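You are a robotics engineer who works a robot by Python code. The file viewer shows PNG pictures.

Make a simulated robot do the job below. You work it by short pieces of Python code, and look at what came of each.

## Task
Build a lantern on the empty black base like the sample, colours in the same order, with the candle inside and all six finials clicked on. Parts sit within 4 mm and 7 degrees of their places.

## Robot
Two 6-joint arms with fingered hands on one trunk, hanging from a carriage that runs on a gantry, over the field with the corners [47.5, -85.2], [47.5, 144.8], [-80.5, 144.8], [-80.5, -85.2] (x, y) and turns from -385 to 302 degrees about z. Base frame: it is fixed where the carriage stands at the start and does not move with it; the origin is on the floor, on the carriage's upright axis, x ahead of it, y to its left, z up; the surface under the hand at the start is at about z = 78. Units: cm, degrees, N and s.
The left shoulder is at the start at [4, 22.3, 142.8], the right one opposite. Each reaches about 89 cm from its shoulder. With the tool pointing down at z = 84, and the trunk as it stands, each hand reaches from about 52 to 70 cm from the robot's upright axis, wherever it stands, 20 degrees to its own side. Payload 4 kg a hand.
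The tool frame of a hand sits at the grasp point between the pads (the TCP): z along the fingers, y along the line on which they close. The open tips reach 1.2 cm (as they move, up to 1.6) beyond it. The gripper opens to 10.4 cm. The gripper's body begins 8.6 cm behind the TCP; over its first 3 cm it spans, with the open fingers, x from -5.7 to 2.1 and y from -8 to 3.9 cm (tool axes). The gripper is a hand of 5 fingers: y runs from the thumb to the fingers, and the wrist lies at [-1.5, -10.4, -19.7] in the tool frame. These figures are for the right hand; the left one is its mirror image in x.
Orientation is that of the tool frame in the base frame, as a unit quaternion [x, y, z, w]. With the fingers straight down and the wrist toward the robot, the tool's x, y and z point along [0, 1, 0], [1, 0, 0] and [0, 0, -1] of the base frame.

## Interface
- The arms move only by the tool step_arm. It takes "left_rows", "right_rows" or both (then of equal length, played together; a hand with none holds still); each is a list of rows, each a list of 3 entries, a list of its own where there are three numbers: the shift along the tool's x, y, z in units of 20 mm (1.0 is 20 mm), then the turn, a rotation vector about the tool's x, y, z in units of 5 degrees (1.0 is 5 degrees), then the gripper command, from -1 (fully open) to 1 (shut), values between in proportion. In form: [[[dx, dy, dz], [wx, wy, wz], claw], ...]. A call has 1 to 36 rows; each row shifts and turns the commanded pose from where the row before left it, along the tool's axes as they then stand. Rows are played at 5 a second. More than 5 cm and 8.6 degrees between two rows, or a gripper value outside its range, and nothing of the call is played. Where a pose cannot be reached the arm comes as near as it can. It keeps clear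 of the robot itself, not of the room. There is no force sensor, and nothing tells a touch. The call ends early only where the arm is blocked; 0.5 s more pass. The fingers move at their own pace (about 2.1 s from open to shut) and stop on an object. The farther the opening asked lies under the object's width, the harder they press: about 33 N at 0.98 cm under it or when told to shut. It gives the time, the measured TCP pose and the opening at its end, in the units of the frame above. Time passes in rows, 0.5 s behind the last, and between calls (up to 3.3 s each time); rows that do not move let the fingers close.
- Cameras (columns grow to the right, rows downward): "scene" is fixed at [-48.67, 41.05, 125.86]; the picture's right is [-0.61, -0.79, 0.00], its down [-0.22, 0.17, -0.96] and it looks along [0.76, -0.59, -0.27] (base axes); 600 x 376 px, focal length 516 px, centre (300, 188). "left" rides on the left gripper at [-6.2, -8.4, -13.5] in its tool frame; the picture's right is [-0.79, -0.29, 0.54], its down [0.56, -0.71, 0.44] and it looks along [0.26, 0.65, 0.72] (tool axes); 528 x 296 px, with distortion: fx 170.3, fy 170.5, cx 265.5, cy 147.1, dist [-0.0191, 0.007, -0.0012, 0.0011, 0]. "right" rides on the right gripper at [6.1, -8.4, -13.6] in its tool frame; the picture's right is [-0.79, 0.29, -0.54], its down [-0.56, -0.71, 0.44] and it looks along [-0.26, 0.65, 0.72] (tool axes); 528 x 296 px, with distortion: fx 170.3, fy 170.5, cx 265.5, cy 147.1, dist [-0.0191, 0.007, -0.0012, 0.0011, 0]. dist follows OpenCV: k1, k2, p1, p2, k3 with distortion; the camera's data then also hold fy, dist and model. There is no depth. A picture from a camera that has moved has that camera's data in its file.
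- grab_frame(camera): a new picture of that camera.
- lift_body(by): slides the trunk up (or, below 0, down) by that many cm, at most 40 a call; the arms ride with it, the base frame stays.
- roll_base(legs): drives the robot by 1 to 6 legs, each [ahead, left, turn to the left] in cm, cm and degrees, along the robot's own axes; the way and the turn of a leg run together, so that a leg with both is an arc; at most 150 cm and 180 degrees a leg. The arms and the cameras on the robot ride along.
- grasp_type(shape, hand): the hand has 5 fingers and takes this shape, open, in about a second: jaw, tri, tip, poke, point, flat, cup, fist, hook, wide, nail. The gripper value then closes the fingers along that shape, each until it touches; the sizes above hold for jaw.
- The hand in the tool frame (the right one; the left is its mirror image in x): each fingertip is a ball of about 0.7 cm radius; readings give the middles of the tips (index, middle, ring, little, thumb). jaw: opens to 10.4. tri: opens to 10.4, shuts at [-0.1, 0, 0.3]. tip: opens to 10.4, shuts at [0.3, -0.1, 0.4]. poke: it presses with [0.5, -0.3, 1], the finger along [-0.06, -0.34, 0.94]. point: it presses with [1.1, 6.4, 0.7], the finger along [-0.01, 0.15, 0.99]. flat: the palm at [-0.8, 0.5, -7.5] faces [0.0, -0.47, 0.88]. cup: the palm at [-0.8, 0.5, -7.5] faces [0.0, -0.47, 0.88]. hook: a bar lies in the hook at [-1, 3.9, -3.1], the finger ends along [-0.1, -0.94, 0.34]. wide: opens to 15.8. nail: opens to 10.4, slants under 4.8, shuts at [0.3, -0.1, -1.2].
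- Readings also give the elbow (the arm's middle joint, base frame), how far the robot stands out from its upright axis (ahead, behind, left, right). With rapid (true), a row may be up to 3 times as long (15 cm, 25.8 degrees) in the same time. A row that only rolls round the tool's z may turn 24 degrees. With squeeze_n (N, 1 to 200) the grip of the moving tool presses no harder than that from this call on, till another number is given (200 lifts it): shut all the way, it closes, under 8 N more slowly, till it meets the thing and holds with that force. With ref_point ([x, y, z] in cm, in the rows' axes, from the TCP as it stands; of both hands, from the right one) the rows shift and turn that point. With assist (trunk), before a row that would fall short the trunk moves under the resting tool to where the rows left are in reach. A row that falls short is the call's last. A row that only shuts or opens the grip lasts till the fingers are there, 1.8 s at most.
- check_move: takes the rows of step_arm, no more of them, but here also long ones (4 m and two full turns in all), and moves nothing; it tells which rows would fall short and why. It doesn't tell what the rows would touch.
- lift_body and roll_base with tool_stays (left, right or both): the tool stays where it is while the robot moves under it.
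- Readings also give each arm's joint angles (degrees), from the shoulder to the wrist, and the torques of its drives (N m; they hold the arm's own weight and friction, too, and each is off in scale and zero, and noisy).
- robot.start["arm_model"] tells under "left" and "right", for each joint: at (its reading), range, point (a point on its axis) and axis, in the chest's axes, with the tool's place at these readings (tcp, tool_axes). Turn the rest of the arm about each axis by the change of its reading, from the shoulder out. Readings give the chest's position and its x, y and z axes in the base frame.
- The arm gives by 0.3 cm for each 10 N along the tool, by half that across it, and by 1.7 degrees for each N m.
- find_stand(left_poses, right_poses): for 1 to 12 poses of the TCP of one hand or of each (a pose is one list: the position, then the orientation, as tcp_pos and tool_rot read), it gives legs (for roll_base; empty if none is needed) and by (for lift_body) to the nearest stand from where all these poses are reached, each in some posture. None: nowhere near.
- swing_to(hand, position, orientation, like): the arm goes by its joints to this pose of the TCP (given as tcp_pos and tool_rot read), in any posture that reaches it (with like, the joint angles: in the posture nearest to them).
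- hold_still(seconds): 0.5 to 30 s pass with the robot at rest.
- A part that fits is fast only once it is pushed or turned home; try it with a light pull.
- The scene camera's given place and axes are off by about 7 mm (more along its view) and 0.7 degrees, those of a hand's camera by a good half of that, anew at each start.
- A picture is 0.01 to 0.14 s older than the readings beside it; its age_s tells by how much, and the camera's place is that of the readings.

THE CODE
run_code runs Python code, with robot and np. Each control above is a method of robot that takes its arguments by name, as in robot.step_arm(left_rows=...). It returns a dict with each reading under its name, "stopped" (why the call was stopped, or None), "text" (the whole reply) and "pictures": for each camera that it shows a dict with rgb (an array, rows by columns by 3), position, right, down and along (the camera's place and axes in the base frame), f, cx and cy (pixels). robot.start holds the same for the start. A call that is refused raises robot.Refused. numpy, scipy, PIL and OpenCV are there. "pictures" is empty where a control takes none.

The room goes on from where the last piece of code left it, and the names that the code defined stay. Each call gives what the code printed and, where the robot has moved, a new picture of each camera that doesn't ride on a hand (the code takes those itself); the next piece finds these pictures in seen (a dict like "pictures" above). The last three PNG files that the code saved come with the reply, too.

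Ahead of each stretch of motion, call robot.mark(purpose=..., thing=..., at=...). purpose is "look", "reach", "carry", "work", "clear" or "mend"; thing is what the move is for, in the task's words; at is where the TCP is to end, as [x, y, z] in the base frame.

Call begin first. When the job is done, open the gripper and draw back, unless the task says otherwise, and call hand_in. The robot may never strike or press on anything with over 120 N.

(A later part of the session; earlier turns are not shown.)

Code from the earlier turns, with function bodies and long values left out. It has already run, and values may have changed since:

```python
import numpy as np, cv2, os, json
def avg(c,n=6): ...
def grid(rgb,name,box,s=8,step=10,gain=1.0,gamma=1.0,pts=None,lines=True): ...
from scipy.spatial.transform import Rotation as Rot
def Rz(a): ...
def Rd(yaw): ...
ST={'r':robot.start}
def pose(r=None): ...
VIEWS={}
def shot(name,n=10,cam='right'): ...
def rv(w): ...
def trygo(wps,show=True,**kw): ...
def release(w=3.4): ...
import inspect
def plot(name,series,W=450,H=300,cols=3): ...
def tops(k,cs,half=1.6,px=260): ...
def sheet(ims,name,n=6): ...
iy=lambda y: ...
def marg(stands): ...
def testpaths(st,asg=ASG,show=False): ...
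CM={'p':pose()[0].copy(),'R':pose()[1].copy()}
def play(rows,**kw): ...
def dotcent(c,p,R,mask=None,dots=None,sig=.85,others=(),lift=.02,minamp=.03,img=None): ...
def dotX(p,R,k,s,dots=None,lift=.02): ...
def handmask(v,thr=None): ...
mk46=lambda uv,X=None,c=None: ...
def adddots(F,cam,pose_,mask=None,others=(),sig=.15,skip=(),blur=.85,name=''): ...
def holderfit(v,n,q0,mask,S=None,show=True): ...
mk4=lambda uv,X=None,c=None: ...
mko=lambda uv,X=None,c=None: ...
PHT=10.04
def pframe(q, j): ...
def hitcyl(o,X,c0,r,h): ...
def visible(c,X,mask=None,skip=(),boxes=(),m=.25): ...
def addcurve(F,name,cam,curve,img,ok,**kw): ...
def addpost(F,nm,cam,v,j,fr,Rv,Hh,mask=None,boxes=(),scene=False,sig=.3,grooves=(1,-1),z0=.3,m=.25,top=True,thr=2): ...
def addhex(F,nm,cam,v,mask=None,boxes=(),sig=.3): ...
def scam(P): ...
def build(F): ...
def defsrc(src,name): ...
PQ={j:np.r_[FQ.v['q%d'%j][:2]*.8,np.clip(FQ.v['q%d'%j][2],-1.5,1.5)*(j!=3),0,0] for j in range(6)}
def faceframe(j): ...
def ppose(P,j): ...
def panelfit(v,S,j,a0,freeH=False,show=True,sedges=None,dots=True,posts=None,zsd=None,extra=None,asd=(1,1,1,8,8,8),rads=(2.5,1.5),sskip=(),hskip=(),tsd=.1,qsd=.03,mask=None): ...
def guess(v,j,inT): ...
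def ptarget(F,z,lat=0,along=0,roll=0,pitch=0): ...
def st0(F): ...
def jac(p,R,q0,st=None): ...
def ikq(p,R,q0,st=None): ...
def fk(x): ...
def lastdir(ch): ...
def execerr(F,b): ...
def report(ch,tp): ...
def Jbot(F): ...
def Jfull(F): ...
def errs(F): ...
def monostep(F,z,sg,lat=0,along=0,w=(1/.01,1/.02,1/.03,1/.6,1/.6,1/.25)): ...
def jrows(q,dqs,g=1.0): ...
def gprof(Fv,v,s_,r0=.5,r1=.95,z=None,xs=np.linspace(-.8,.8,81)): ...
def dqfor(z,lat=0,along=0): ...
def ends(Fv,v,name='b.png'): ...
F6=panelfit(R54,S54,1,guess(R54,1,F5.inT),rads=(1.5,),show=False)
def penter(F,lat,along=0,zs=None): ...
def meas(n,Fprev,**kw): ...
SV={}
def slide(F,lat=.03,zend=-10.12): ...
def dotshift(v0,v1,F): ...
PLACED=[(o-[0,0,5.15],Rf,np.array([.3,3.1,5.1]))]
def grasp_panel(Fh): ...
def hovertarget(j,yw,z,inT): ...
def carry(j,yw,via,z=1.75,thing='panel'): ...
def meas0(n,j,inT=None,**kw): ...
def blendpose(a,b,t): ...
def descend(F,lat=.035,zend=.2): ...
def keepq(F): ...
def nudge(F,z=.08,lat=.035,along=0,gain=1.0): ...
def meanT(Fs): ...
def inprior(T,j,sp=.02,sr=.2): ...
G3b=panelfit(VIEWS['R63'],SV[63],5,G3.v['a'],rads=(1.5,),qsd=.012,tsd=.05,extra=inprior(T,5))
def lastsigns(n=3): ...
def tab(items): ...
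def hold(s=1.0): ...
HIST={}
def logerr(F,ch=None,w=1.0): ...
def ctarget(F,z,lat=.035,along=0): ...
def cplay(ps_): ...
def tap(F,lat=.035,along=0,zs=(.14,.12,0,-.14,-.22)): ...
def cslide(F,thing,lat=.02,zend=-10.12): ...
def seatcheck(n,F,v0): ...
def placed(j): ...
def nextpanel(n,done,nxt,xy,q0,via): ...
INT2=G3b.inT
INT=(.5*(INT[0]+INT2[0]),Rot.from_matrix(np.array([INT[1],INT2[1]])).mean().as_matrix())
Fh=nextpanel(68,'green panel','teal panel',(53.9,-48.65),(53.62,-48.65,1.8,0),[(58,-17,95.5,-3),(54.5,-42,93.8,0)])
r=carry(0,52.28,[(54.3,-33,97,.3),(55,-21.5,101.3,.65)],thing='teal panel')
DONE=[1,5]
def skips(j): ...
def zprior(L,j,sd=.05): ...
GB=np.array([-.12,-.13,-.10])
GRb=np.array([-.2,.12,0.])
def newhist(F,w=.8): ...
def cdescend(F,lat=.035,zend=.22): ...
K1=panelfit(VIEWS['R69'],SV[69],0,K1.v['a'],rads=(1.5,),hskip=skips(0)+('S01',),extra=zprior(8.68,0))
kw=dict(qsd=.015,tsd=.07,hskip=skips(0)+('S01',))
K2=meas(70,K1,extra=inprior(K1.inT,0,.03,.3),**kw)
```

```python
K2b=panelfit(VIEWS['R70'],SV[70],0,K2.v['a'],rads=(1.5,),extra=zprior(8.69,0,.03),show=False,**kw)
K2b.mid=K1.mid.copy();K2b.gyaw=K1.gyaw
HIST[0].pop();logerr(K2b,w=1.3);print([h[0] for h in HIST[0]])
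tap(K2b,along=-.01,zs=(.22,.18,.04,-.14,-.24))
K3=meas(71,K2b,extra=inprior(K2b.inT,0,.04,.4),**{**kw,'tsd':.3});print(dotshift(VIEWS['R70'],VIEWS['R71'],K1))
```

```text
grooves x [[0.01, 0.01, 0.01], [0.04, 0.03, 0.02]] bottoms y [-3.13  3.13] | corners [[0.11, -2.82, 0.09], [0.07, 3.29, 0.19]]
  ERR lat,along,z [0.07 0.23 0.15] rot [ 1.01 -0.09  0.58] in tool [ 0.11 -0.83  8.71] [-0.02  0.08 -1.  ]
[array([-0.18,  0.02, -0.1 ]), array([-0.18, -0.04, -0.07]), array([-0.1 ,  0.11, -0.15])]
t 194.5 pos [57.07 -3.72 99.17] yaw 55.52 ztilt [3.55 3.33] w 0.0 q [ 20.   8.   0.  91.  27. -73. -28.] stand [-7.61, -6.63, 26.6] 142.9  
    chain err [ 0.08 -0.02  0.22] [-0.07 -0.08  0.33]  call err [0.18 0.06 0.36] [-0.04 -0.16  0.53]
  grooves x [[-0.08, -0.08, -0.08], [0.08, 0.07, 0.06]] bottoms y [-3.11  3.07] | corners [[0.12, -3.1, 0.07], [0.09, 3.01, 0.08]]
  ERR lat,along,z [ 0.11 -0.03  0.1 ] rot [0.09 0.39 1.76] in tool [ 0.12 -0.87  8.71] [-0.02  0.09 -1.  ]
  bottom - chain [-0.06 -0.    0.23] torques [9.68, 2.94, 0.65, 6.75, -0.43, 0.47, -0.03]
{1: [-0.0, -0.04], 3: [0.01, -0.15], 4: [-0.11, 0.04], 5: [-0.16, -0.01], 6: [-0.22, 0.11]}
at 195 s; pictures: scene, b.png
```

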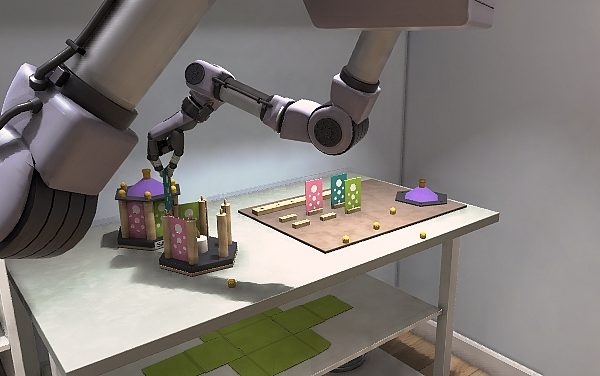

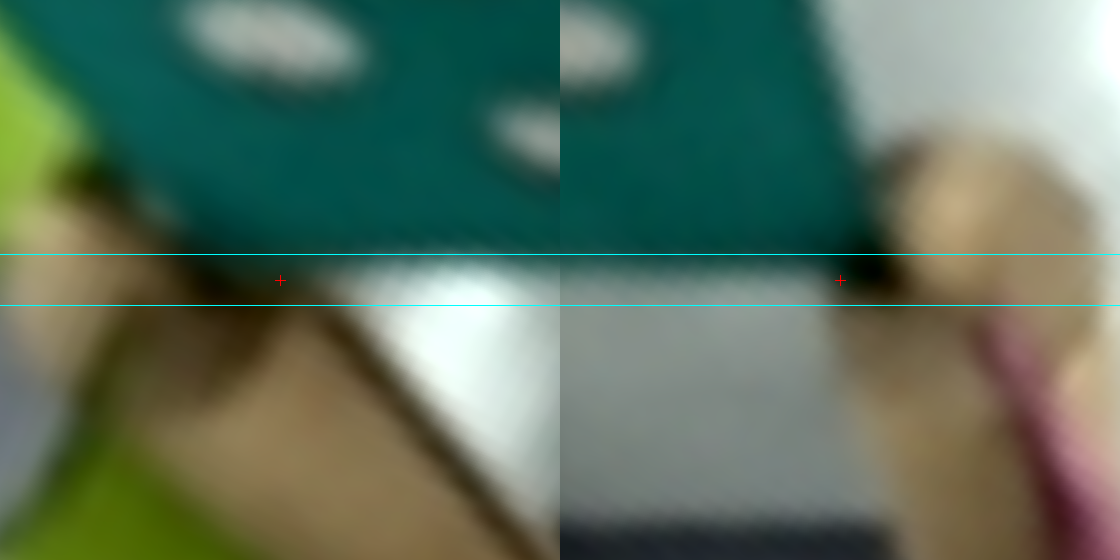

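```python
def contact(j,z=-.03,more=None):
    def extra(F,cam):
        F.extra(lambda P:np.array([(P['a'][2]-(P['Ht'][0]-PHT)-z)/.012]))
        if more: more(F,cam)
    return extra
K3b=panelfit(VIEWS['R71'],SV[71],0,K3.v['a'],rads=(1.5,),extra=contact(0),**{**kw,'tsd':.1})
K3b.draw(VIEWS['R71'],'a.png',(170,130,300,250),9,sel='H');K3b.draw(SV[71],'c.png',(145,160,205,240),12,sel='S')
K3c=panelfit(VIEWS['R71'],None,0,K3.v['a'],rads=(1.5,),extra=contact(0),show=False,**{**kw,'tsd':.1})
```

```text
H01 n10 -0.02/0.07; H67 n2 0.14/0.03; H04 n6 -0.32/0.31; H26 n10 -0.10/0.11; S04 n4 -0.01/0.29; S26 n6 -0.06/0.18; Hh0 n5 -0.01/0.06; Hh1 n6 -0.00/0.04; Hh2 n8 -0.03/0.12; Hp0s9 n8 0.08/0.50; Hp0g-1 n8 0.01/0.20; Hp0f n2 0.10/0.02; Sp0s1 n3 -0.07/0.53; Sp0g-1 n2 -0.10/0.04; Hp1s1 n8 -0.02/0.15; Hp1s8 n3 -0.37/0.19; Hp1o n2 -0.19/0.19; Hp1f n1 0.11/0.00; Sp1s6 n9 0.27/0.35; Sp1f n3 0.25/0.15
  dots [1, 2, 3, 4, 5, 6] [-0.01  0.15  0.03  0.11  0.22  0.04  0.08  0.13  0.2   0.02 -0.03  0.07]
   d [-0.08 -0.01 -0.09 -0.04 -0.01  0.02] +- [0.03 0.03 0.04 0.08 0.1  0.1 ]
   a [ 0.1  -0.03 -0.03  0.19  0.42  0.24] +- [0.02 0.03 0.02 0.2  0.17 0.27]
   q0 [ 0.01  0.02 -0.59  0.05 -0.04] +- [0.01 0.01 1.26 0.09 0.1 ]
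   q1 [ 0.04  0.01 -1.34 -0.01  0.08] +- [0.01 0.01 1.5  0.09 0.1 ]
  grooves x [[0.01, 0.01, 0.02], [0.04, 0.03, 0.02]] bottoms y [-3.14  3.11] | corners [[0.12, -3.08, -0.04], [0.09, 3.03, -0.02]]
  ERR lat,along,z [ 0.09 -0.01 -0.03] rot [0.19 0.42 0.4 ] in tool [ 0.12 -0.86  8.75] [-0.02  0.09 -1.  ]
  grooves x [[0.01, 0.01, 0.02], [0.02, 0.02, 0.01]] bottoms y [-3.14  3.11] | corners [[0.12, -3.09, -0.04], [0.11, 3.02, -0.03]]
  ERR lat,along,z [ 0.1  -0.02 -0.03] rot [0.17 0.49 0.19] in tool [ 0.12 -0.85  8.76] [-0.02  0.09 -1.  ]
at 195 s; pictures: a.png, c.png
```

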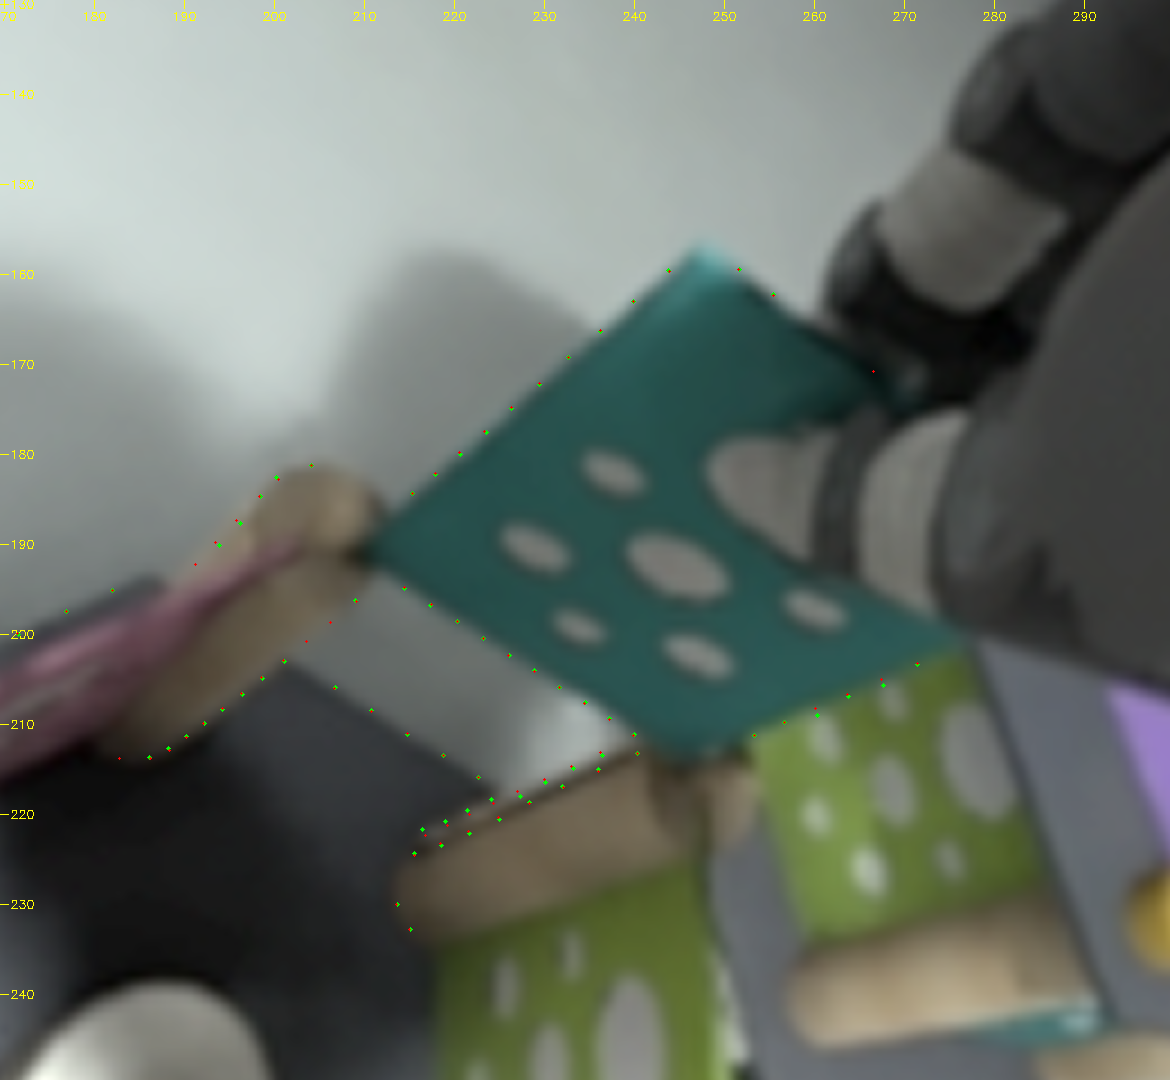

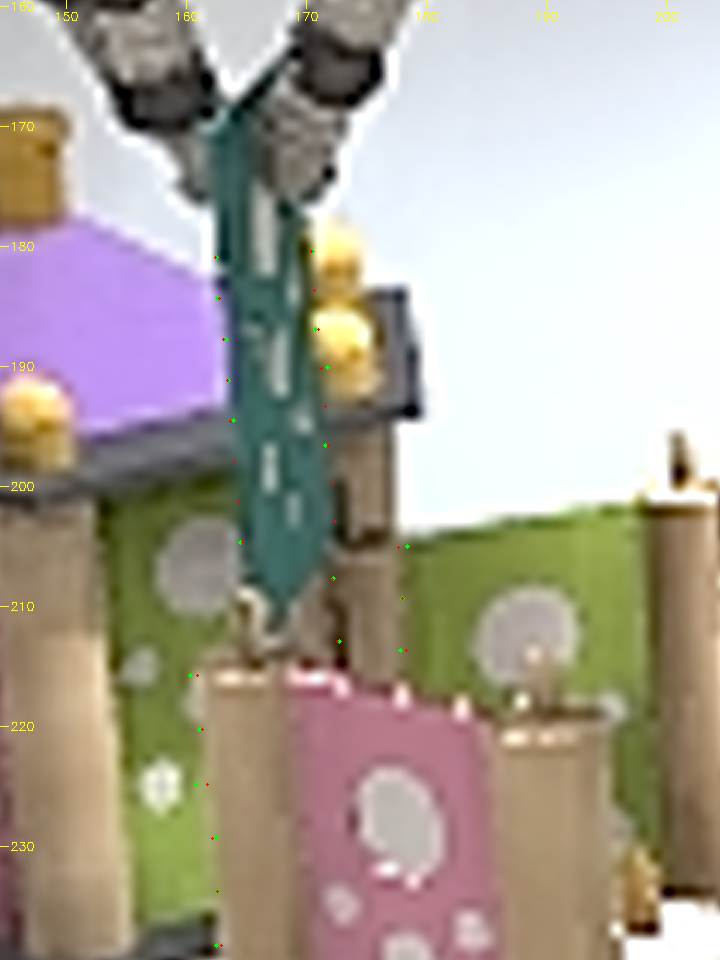

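```python
robot.mark(purpose='mend',thing='teal panel',at=[56.9,-3.85,89.1])
K3b.mid=K1.mid.copy();K3b.gyaw=K1.gyaw
def logcontact(F,w=1.3):
    logerr(F,w=w);h=HIST[F.j][-1];h[2][2]=0;h[2][1]*=.5
logcontact(K3b,2.5);print([h[0] for h in HIST[0]])
tap(K3b,lat=.025,zs=(0,.17,.17,.03,-.12,-.2))
K4=meas(72,K3b,extra=inprior(K3b.inT,0,.03,.4),**{**kw,'tsd':.1});print(dotshift(VIEWS['R70'],VIEWS['R72'],K1))
```

```text
[array([-0.18,  0.02, -0.1 ]), array([-0.18, -0.04, -0.07]), array([-0.1 ,  0.11, -0.15]), array([-0.06,  0.01,  0.15])]
t 196.0 pos [57.05 -3.86 99.02] yaw 55.52 ztilt [3.94 3.81] w 0.0 q [ 19.   8.   0.  91.  27. -72. -28.] stand [-7.61, -6.63, 26.6] 142.89  
    chain err [ 0.17 -0.1  -0.01] [0.03 0.17 0.2 ]  call err [ 0.09 -0.07 -0.23] [ 0.09  0.25 -0.13]
  grooves x [[-0.0, -0.01, -0.02], [0.04, 0.03, 0.02]] bottoms y [-3.16  3.12] | corners [[0.15, -3.18, -0.02], [0.03, 2.93, -0.11]]
  ERR lat,along,z [ 0.08 -0.1  -0.06] rot [-0.8  -0.78  1.63] in tool [-0.08 -0.83  8.67] [-0.    0.08 -1.  ]
  bottom - chain [-0.09  0.12 -0.04] torques [10.88, 3.61, 0.34, 7.63, -0.53, 0.8, -0.03]
{1: [1.1, 0.45], 3: [0.65, 0.67], 4: [1.64, 0.32], 5: [1.14, 0.84], 6: [1.6, 0.73]}
at 196 s; pictures: scene, b.png
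```

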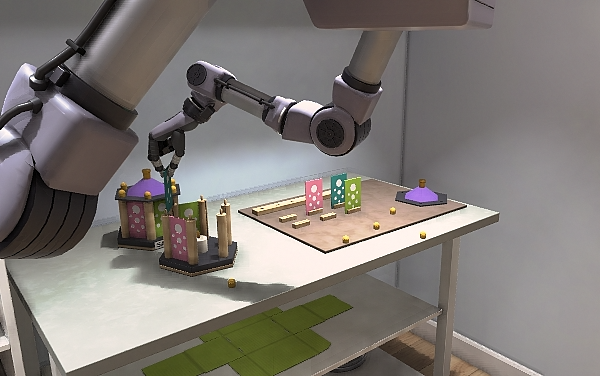

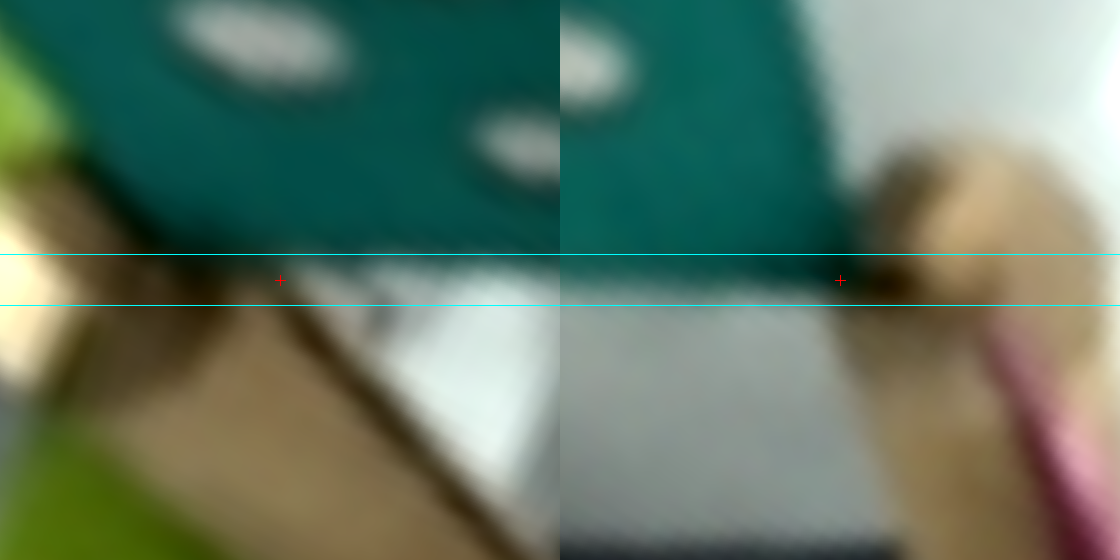

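```python
PQs=dict(PQ);o,Rf=faceframe(0);tl=np.cross([0,0,1],-Rf[:,1])*1.4
PQ[0]=PQ[0]+np.r_[0,0,0,tl[:2]]
K4b=panelfit(VIEWS['R72'],SV[72],0,K4.v['a']+[0,-.1,0,-.8,0,0],rads=(2.5,1.5),extra=zprior(8.72,0,.04),**{**kw,'tsd':1.0,'qsd':.03})
PQ.update(PQs)
K4b.draw(VIEWS['R72'],'a.png',(170,130,300,250),9,sel='H');K4b.draw(SV[72],'c.png',(145,160,205,240),12,sel='S');ends(K4b,VIEWS['R72'])
```

```text
H01 n10 0.04/0.34; H67 n4 0.06/0.22; H04 n6 -0.20/0.15; H26 n10 -0.10/0.10; S04 n5 0.02/0.16; S26 n7 -0.14/0.34; Hh0 n5 0.00/0.05; Hh1 n6 0.01/0.07; Hh2 n8 -0.01/0.13; Hp0s9 n7 -0.10/0.52; Hp0g-1 n6 0.06/0.20; Hp0f n2 0.13/0.09; Sp0s1 n2 0.47/0.15; Hp1s1 n10 -0.06/0.32; Hp1s8 n4 -0.15/0.29; Hp1o n2 -0.12/0.18; Hp1f n1 0.02/0.00; Sp1s6 n9 0.06/0.32; Sp1f n3 0.21/0.14
  dots [1, 3, 4, 5, 6] [ 0.07  0.18  0.18 -0.    0.04  0.18  0.2   0.04 -0.05  0.1 ]
   d [-0.11  0.01 -0.01  0.01  0.08 -0.02] +- [0.03 0.03 0.05 0.09 0.1  0.1 ]
   a [ 0.11 -0.26 -0.03 -1.84 -0.76  1.1 ] +- [0.02 0.03 0.06 0.21 0.15 0.28]
   q0 [ 0.02  0.03 -0.97  1.25  2.38] +- [0.03 0.02 1.33 0.31 0.77]
   q1 [ 0.05  0.01 -1.34 -0.37  0.69] +- [0.03 0.02 1.5  0.25 0.35]
  grooves x [[0.12, 0.13, 0.13], [0.15, 0.14, 0.13]] bottoms y [-3.6   3.05] | corners [[0.16, -3.32, 0.07], [0.05, 2.79, -0.13]]
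  ERR lat,along,z [-0.03  0.01 -0.03] rot [-1.84 -0.76  1.25] in tool [-0.19 -0.81  8.7 ] [ 0.01  0.08 -1.  ]
at 196 s; pictures: a.png, c.png, b.png
```

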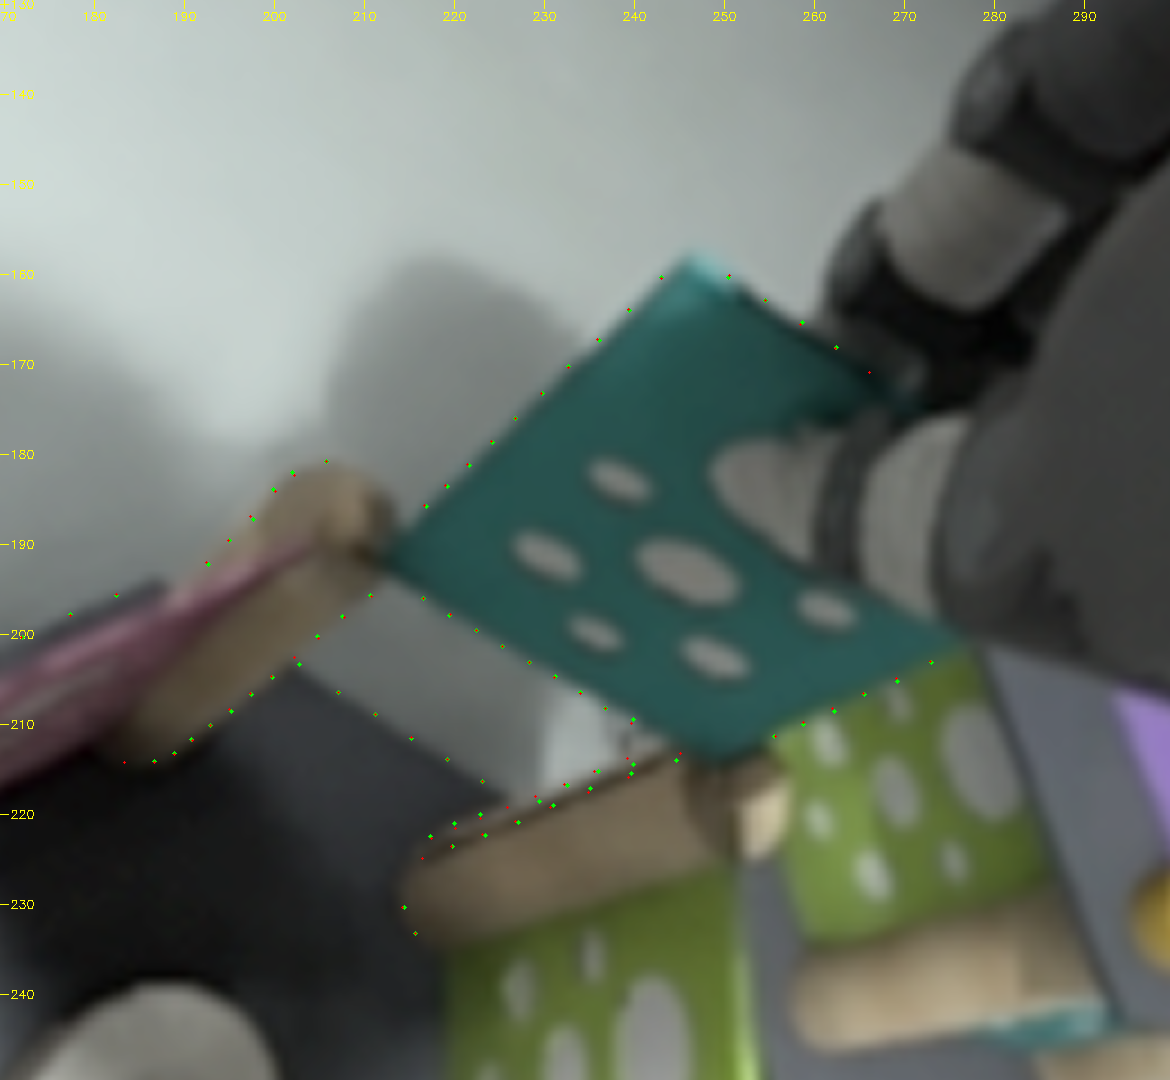

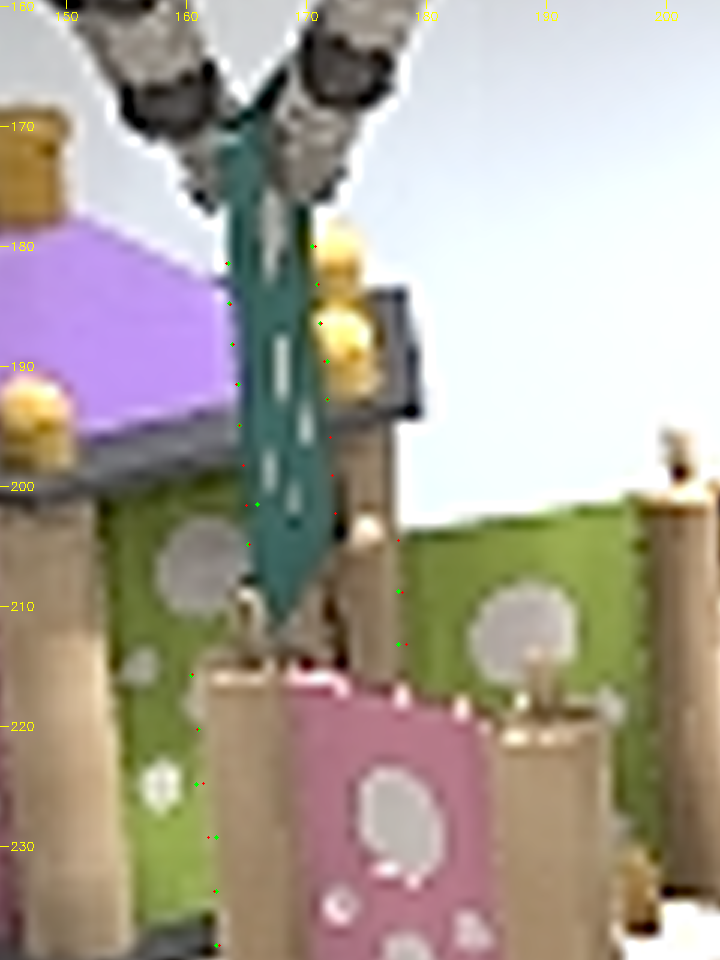

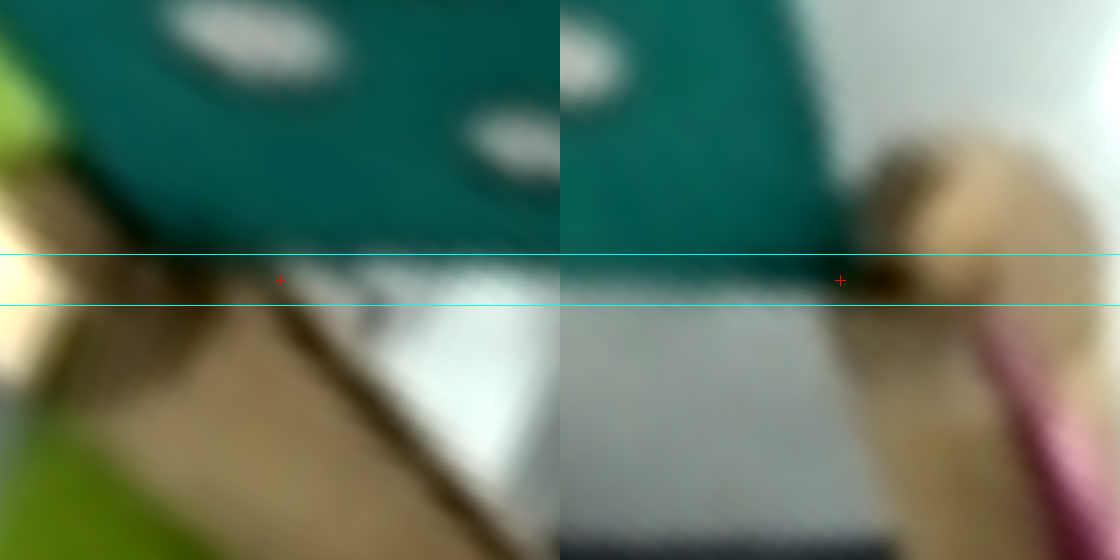

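```python
def ctarget(F,z,lat=.03,along=0,roll=0,yaw=0):
    H=HIST[F.j];w=np.array([h[2] for h in H]);eb=(np.array([h[0] for h in H])*w).sum(0)/w.sum(0);er=np.average([h[1] for h in H],0,w[:,2])
    o,Rf=faceframe(F.j);R=rv(er).T@Rf@Rz(F.gyaw+yaw)@rv((roll,0,0))@F.inT[1].T
    return o+Rf@(F.mid+[lat,along,z]-eb)-R@F.inT[0],R
class Obj: pass
Km=Obj();Km.j=0;Km.mid=K1.mid.copy();Km.gyaw=K1.gyaw;Km.inT=blendpose(K4b.inT,K3b.inT,.25)
a=ctarget(Km,.0,.02,.03,-3.2);c0=(CM['p'].copy(),CM['R'].copy())
cplay([blendpose(c0,a,.35),blendpose(c0,a,.8),a,a])
K5=meas(73,Km,extra=zprior(8.72,0,.03),**{**kw,'tsd':.4,'qsd':.03},show=True);print(dotshift(VIEWS['R72'],VIEWS['R73'],K4b))
K5.draw(VIEWS['R73'],'a.png',(170,130,300,250),9,sel='H');K5.draw(SV[73],'c.png',(145,160,215,240),12,sel='S')
```

```text
t 196.9 pos [56.55 -3.47 98.99] yaw 54.80 ztilt [4.93 2.28] w 0.0 q [ 19.   6.   0.  92.  23. -73. -28.] stand [-7.61, -6.63, 26.6] 142.88  
    chain err [ 0.06 -0.04 -0.19] [-0.11  0.2   0.02]  call err [-0.11  0.06 -0.18] [-0.14  0.03 -0.18]
  H01 n8 -0.03/0.12; H67 n4 0.08/0.06; H04 n8 -0.15/0.24; H26 n10 -0.14/0.17; S04 n7 0.01/0.12; S26 n8 0.02/0.36; Hh0 n5 -0.03/0.07; Hh1 n6 -0.00/0.16; Hp0s9 n7 -0.01/0.41; Hp0g-1 n7 0.04/0.28; Hp0f n2 0.52/0.34; Sp0s1 n2 -0.12/0.19; Sp0g-1 n2 -0.17/0.06; Hp1s1 n9 -0.14/0.26; Hp1s8 n5 0.14/0.40; Hp1o n3 -0.09/0.24; Hp1f n1 0.10/0.00; Sp1s6 n9 0.20/0.39; Sp1f n3 0.33/0.10
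  dots [1, 3, 4, 5, 6] [ 0.03  0.2   0.23  0.01  0.09  0.14  0.2  -0.01  0.01  0.08]
   d [-0.09  0.03 -0.05 -0.01  0.11  0.  ] +- [0.04 0.03 0.06 0.09 0.1  0.11]
   a [ 0.01  0.18 -0.12 -2.21 -0.26  0.52] +- [0.02 0.03 0.06 0.21 0.16 0.28]
   q0 [ 0.02  0.02 -0.83  0.32 -0.05] +- [0.03 0.02 1.29 0.24 0.37]
   q1 [ 0.04  0.01 -1.34 -0.44  0.05] +- [0.03 0.02 1.5  0.2  0.27]
  grooves x [[-0.02, -0.01, -0.01], [0.1, 0.09, 0.08]] bottoms y [-3.17  3.16] | corners [[0.03, -2.87, 0.0], [-0.02, 3.23, -0.24]]
  ERR lat,along,z [-0.03  0.19 -0.11] rot [-2.21 -0.26  1.57] in tool [-0.02 -0.79  8.72] [-0.01  0.08 -1.  ]
  bottom - chain [-0.18  0.09 -0.21] torques [11.18, 2.79, 0.34, 9.34, -0.37, 1.02, 0.07]
{1: [-0.52, -0.38], 3: [-0.37, -0.31], 4: [-0.85, -0.42], 5: [-0.64, -0.5], 6: [-0.92, -0.57]}
at 197 s; pictures: scene, b.png, a.png, c.png
```

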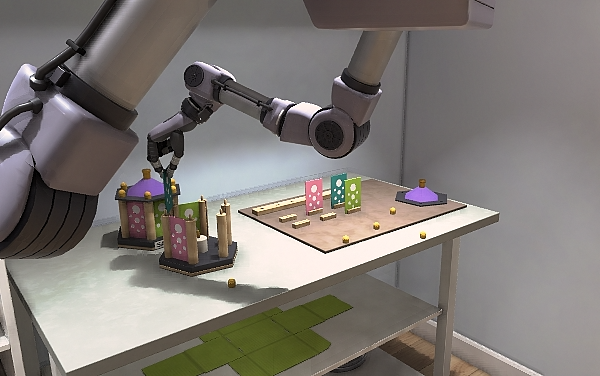

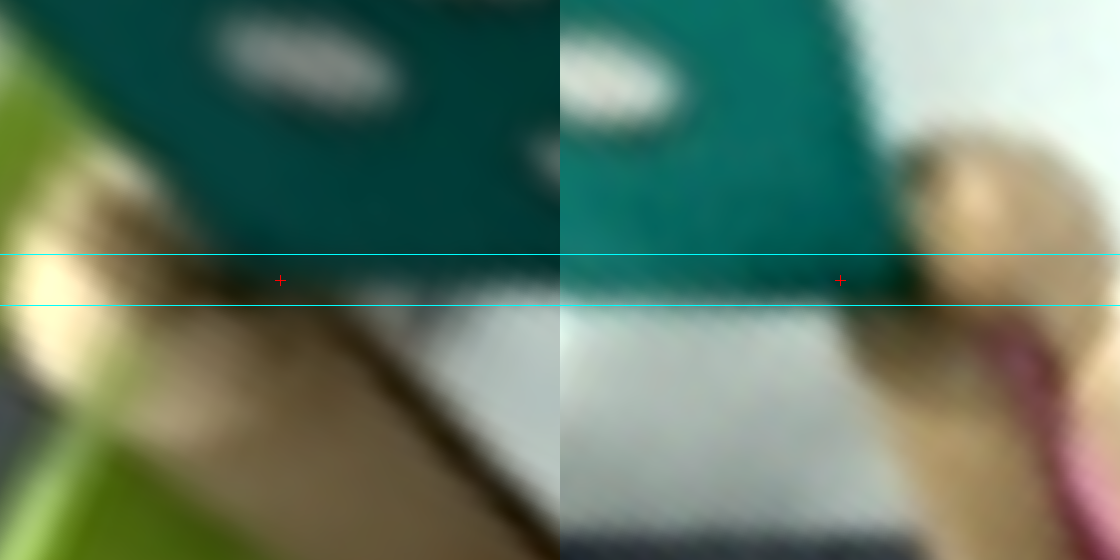

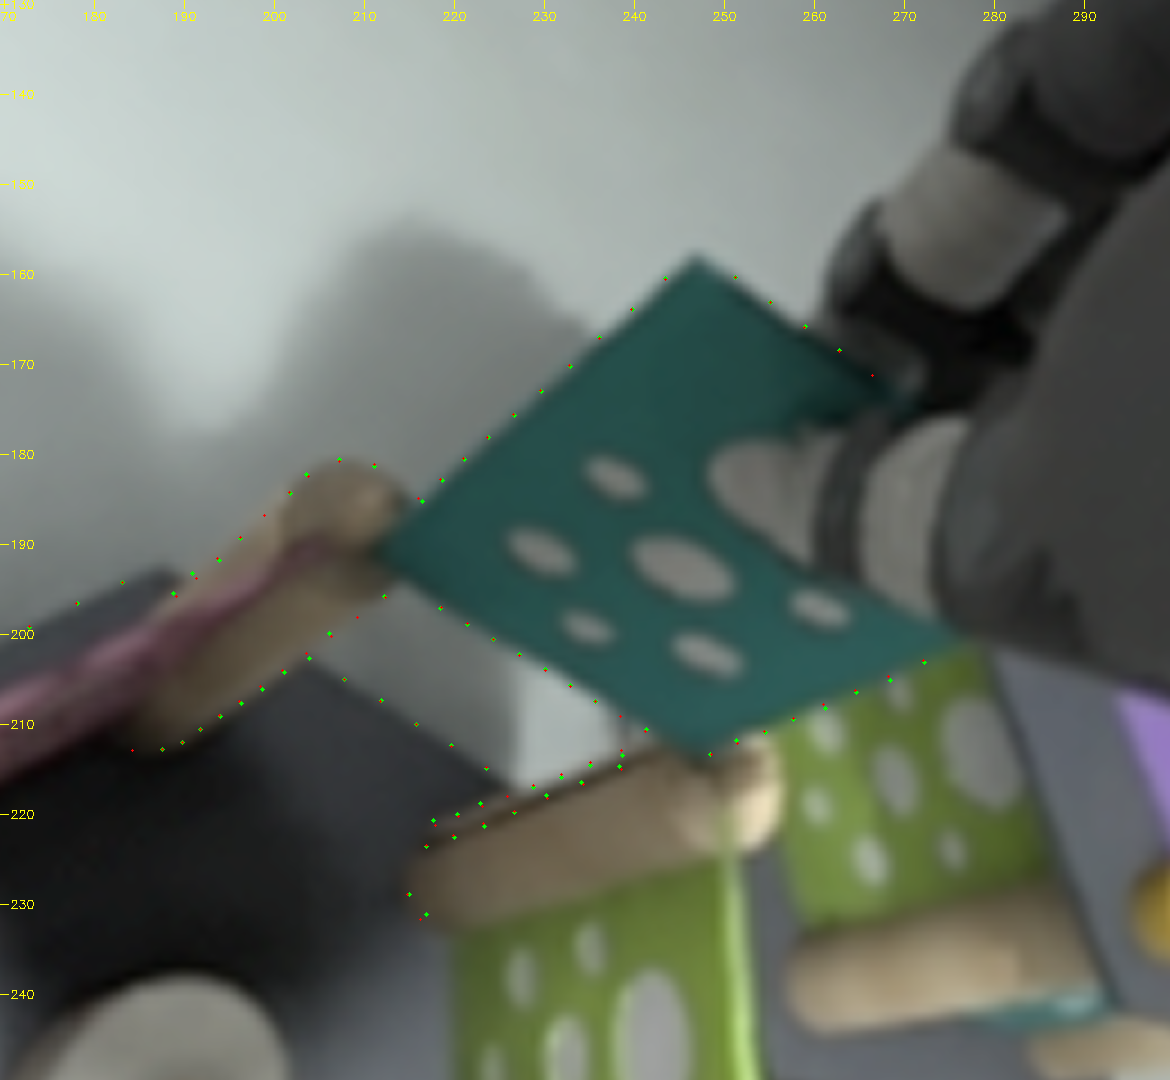

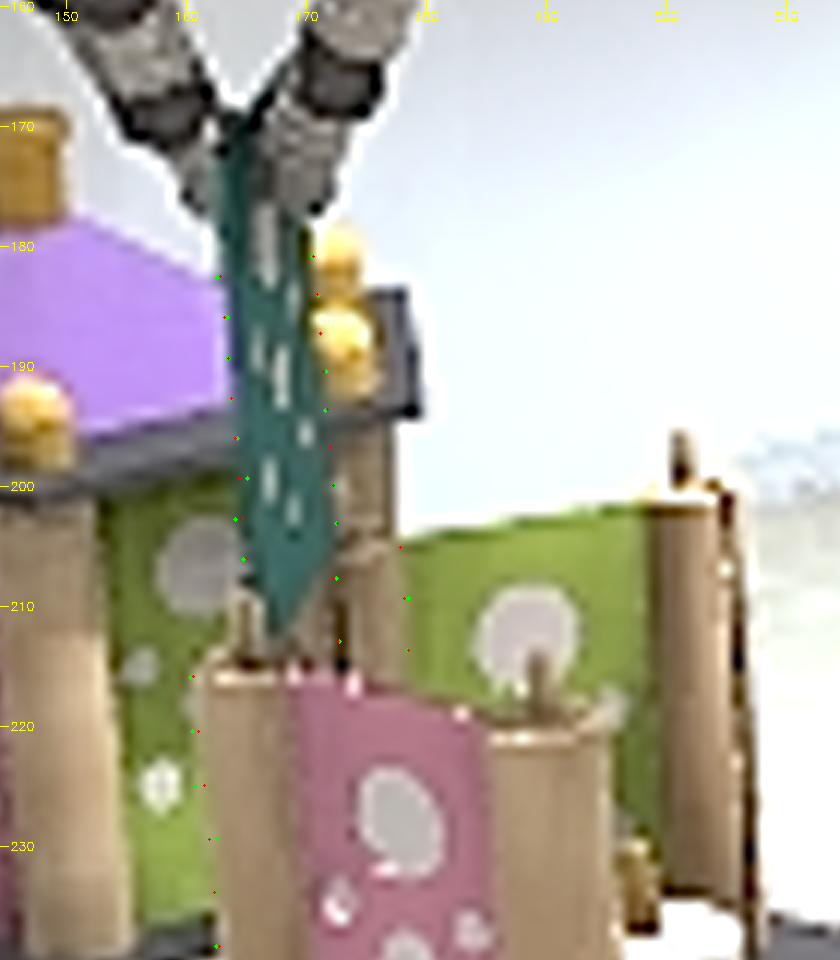

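```python
robot.mark(purpose='work',thing='teal panel',at=[56.9,-3.85,89.1])
def push(d=.26,dl=0,da=0,j=None):
    o,Rf=faceframe(j);c0=(CM['p'].copy(),CM['R'].copy());cplay([(c0[0]+Rf@np.array([dl,da,-d])*t,c0[1]) for t in (.5,.9,1)])
push(.26,-.01,-.03,0)
K6=meas(74,K5,extra=zprior(8.72,0,.03),**{**kw,'tsd':.4,'qsd':.03});print(dotshift(VIEWS['R73'],VIEWS['R74'],K5))
```

```text
t 197.7 pos [56.51 -3.56 98.78] yaw 54.80 ztilt [4.82 2.32] w 0.0 q [ 18.   6.   0.  92.  23. -72. -28.] stand [-7.61, -6.63, 26.6] 142.88  
    chain err [ 0.   -0.1  -0.14] [-0.07  0.31  0.02]  call err [-0.06 -0.06  0.05] [0.03 0.11 0.  ]
  grooves x [[-0.0, 0.0, 0.01], [0.04, 0.04, 0.03]] bottoms y [-3.17  3.28] | corners [[-0.04, -2.69, -0.4], [-0.12, 3.42, -0.47]]
  ERR lat,along,z [-0.1   0.3  -0.43] rot [-0.66 -0.21  1.05] in tool [ 0.19 -0.79  8.72] [-0.03  0.07 -1.  ]
  bottom - chain [-0.25  0.1  -0.25] torques [12.21, 2.56, 0.43, 9.07, -0.34, 1.2, 0.0]
{1: [-0.67, -0.36], 3: [-0.39, -0.37], 4: [-0.94, -0.44], 5: [-0.76, -0.48], 6: [-0.91, -0.52]}
at 198 s; pictures: scene, b.png
```

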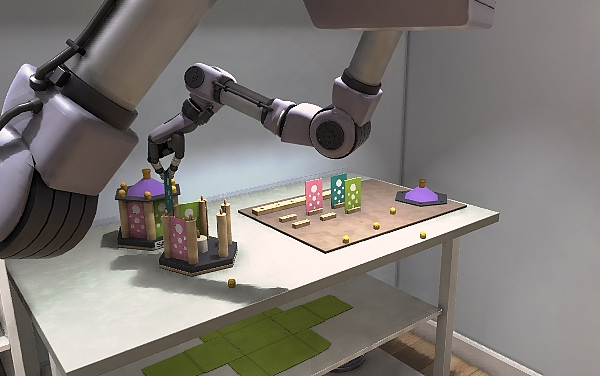

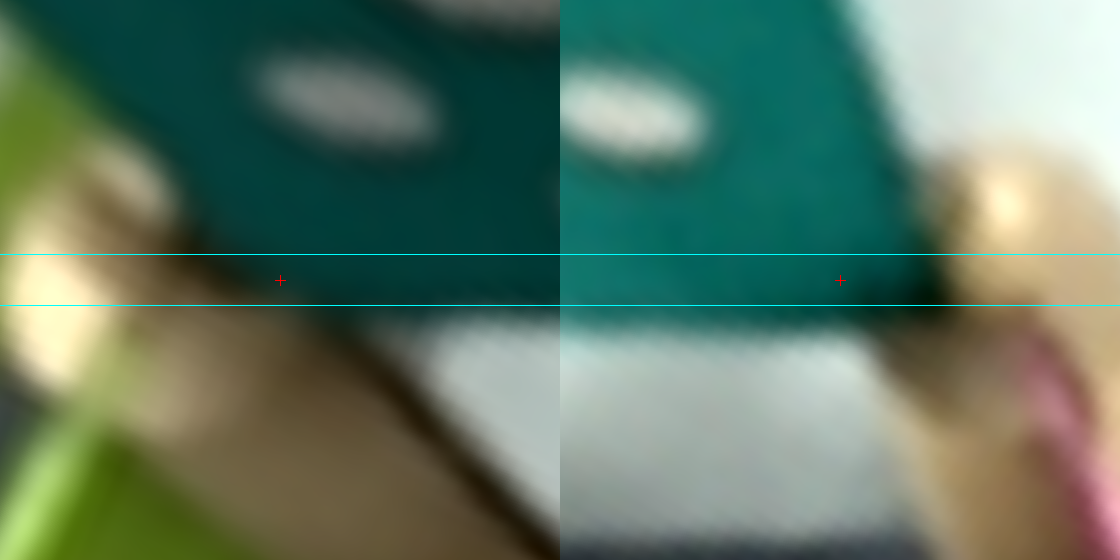

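```python
K6.mid=K1.mid.copy();K6.gyaw=K1.gyaw
def cslide(F,thing,lat=.02,zend=-10.12):
    z0=errs(F)[2];zs=[z0-.3,z0-.9,-2.4,-4.0,-5.6,-7.2,-8.5,-9.35,-9.8,zend+.07,zend]
    ps_=[ctarget(F,z,lat,0) for z in zs];c0=(CM['p'].copy(),CM['R'].copy())
    ps_[0]=blendpose((c0[0]+[0,0,-.3],c0[1]),ps_[0],.4);ps_[1]=blendpose((c0[0]+[0,0,-.9],c0[1]),ps_[1],.85)
    robot.mark(purpose='work',thing=thing,at=list(map(float,ps_[-1][0])))
    cplay(ps_);print('  torques',ST['r']['right_joint torques'])
cslide(K6,'teal panel');seatcheck(75,K6,VIEWS['R74'])
```

```text
t 200.4 pos [56.99 -3.79 89.22] yaw 54.22 ztilt [4.21 2.61] w 0.0 q [ 19.   6.   0.  75.  26. -57. -35.] stand [-7.61, -6.63, 26.6] 142.89  
    chain err [ 0.09 -0.08  0.14] [-0.08 -0.09  0.07]  call err [0.14 0.04 0.28] [-0.   -0.41  0.05]
  torques [9.75, 2.9, 0.51, 7.52, -0.21, 0.39, 0.06]
  bottom z by reading 0.16 {1: [0.04, -0.11], 3: [0.09, -0.14], 4: [-0.16, -0.12], 5: [-0.1, -0.25], 6: [-0.22, -0.26]}
at 200 s; pictures: scene, a.png, c.png
```

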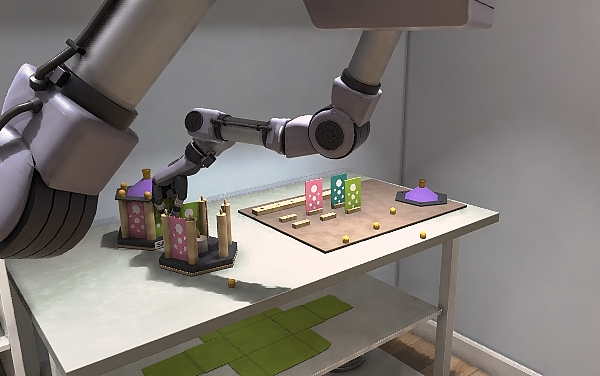

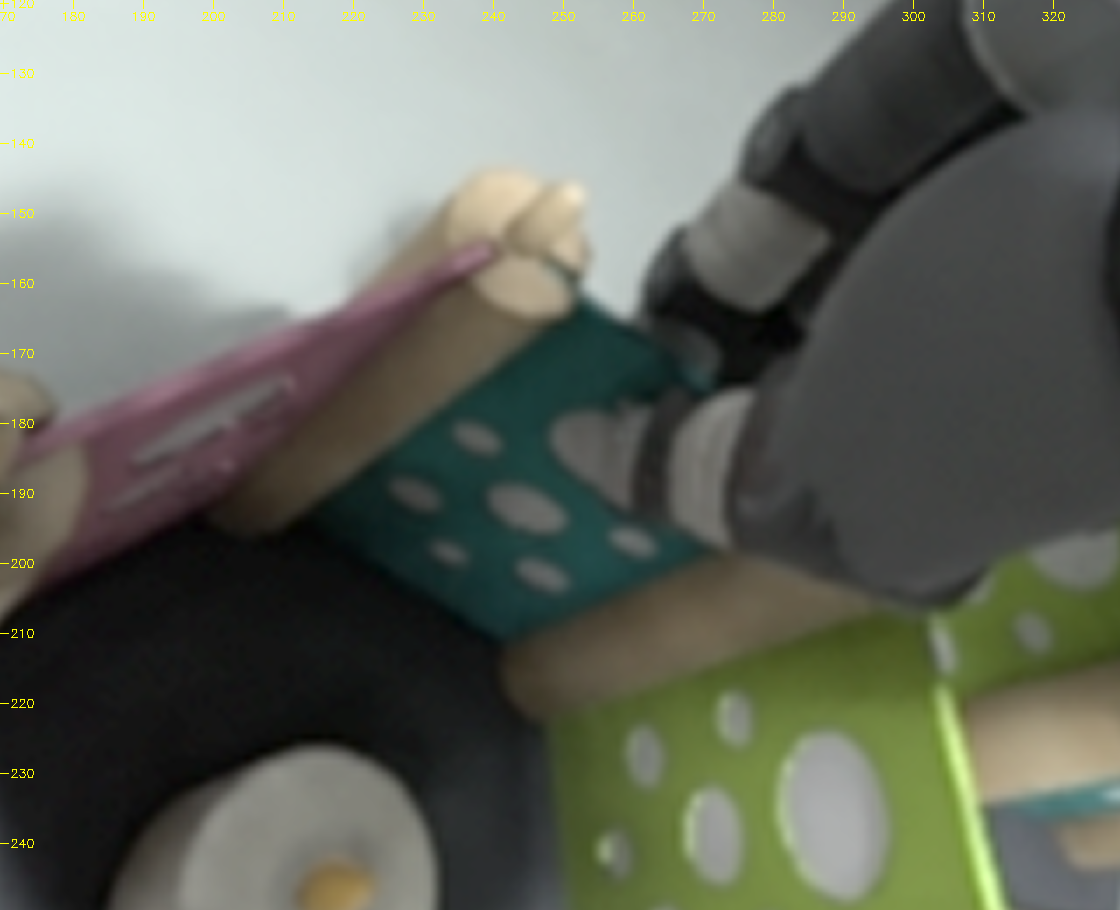

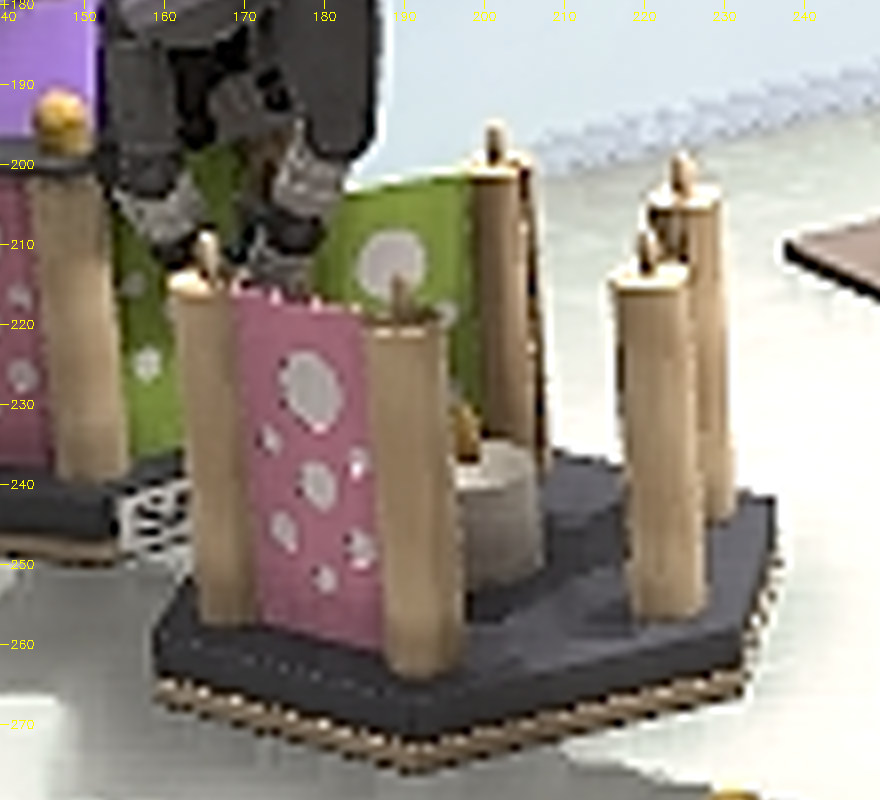

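```python
placed(0);DONE.append(0)
defsrc(inspect.getsource(cslide).replace('zend=-10.12','zend=-10.03'),'cslide')
INT=(np.array([.08,-.78,8.62]),Rot.from_matrix(np.array([F6.inT[1],G3b.inT[1],K2b.inT[1]])).mean().as_matrix())
Fh=nextpanel(76,'teal panel','pink panel',(59.9,-48.75),(59.55,-48.8,2,0),[(57.3,-12,95.8,42),(59.5,-42,93.8,5)])
```

```text
t 201.8 pos [56.7  -3.86 89.03] yaw 54.22 ztilt [3.81 2.5 ] w 2.16 q [ 19.   6.   0.  74.  27. -57. -35.] stand [-7.61, -6.63, 26.6] 142.89  
    chain err [-0.2  -0.15 -0.05] [-0.19  0.3   0.08]  call err [-0.29 -0.07 -0.19] [-0.11  0.4   0.  ]
 min margin 29 at row 0, max joint step 7
t 205.6 pos [ 59.97 -48.68  90.94] yaw 0.16 ztilt [0.16 0.16] w 2.23 q [ -4.  49.   0.  70.  42. -37.  17.] stand [-7.61, -6.63, 26.6] 142.89  
    chain err [-0.06 -0.07  0.02] [-0.03  0.14  0.24]  call err [ 0.07  0.07 -0.06] [ 0.16 -0.16  0.16]
   rows 17 err [ 0.07  0.07 -0.06] [ 0.16 -0.16  0.16]
  q [ 59.503 -48.584   2.005  -0.018] +- [0.04 0.01 0.58 0.36]
  z [79.092] +- [0.03]
  e04 n2 -0.12/0.01; e26 n6 -0.77/0.26
  dots 4 grip point [ 59.79 -48.58  87.39] - tcp [-0.13  0.08 -3.51]
at 206 s; pictures: scene, a.png, c.png
```

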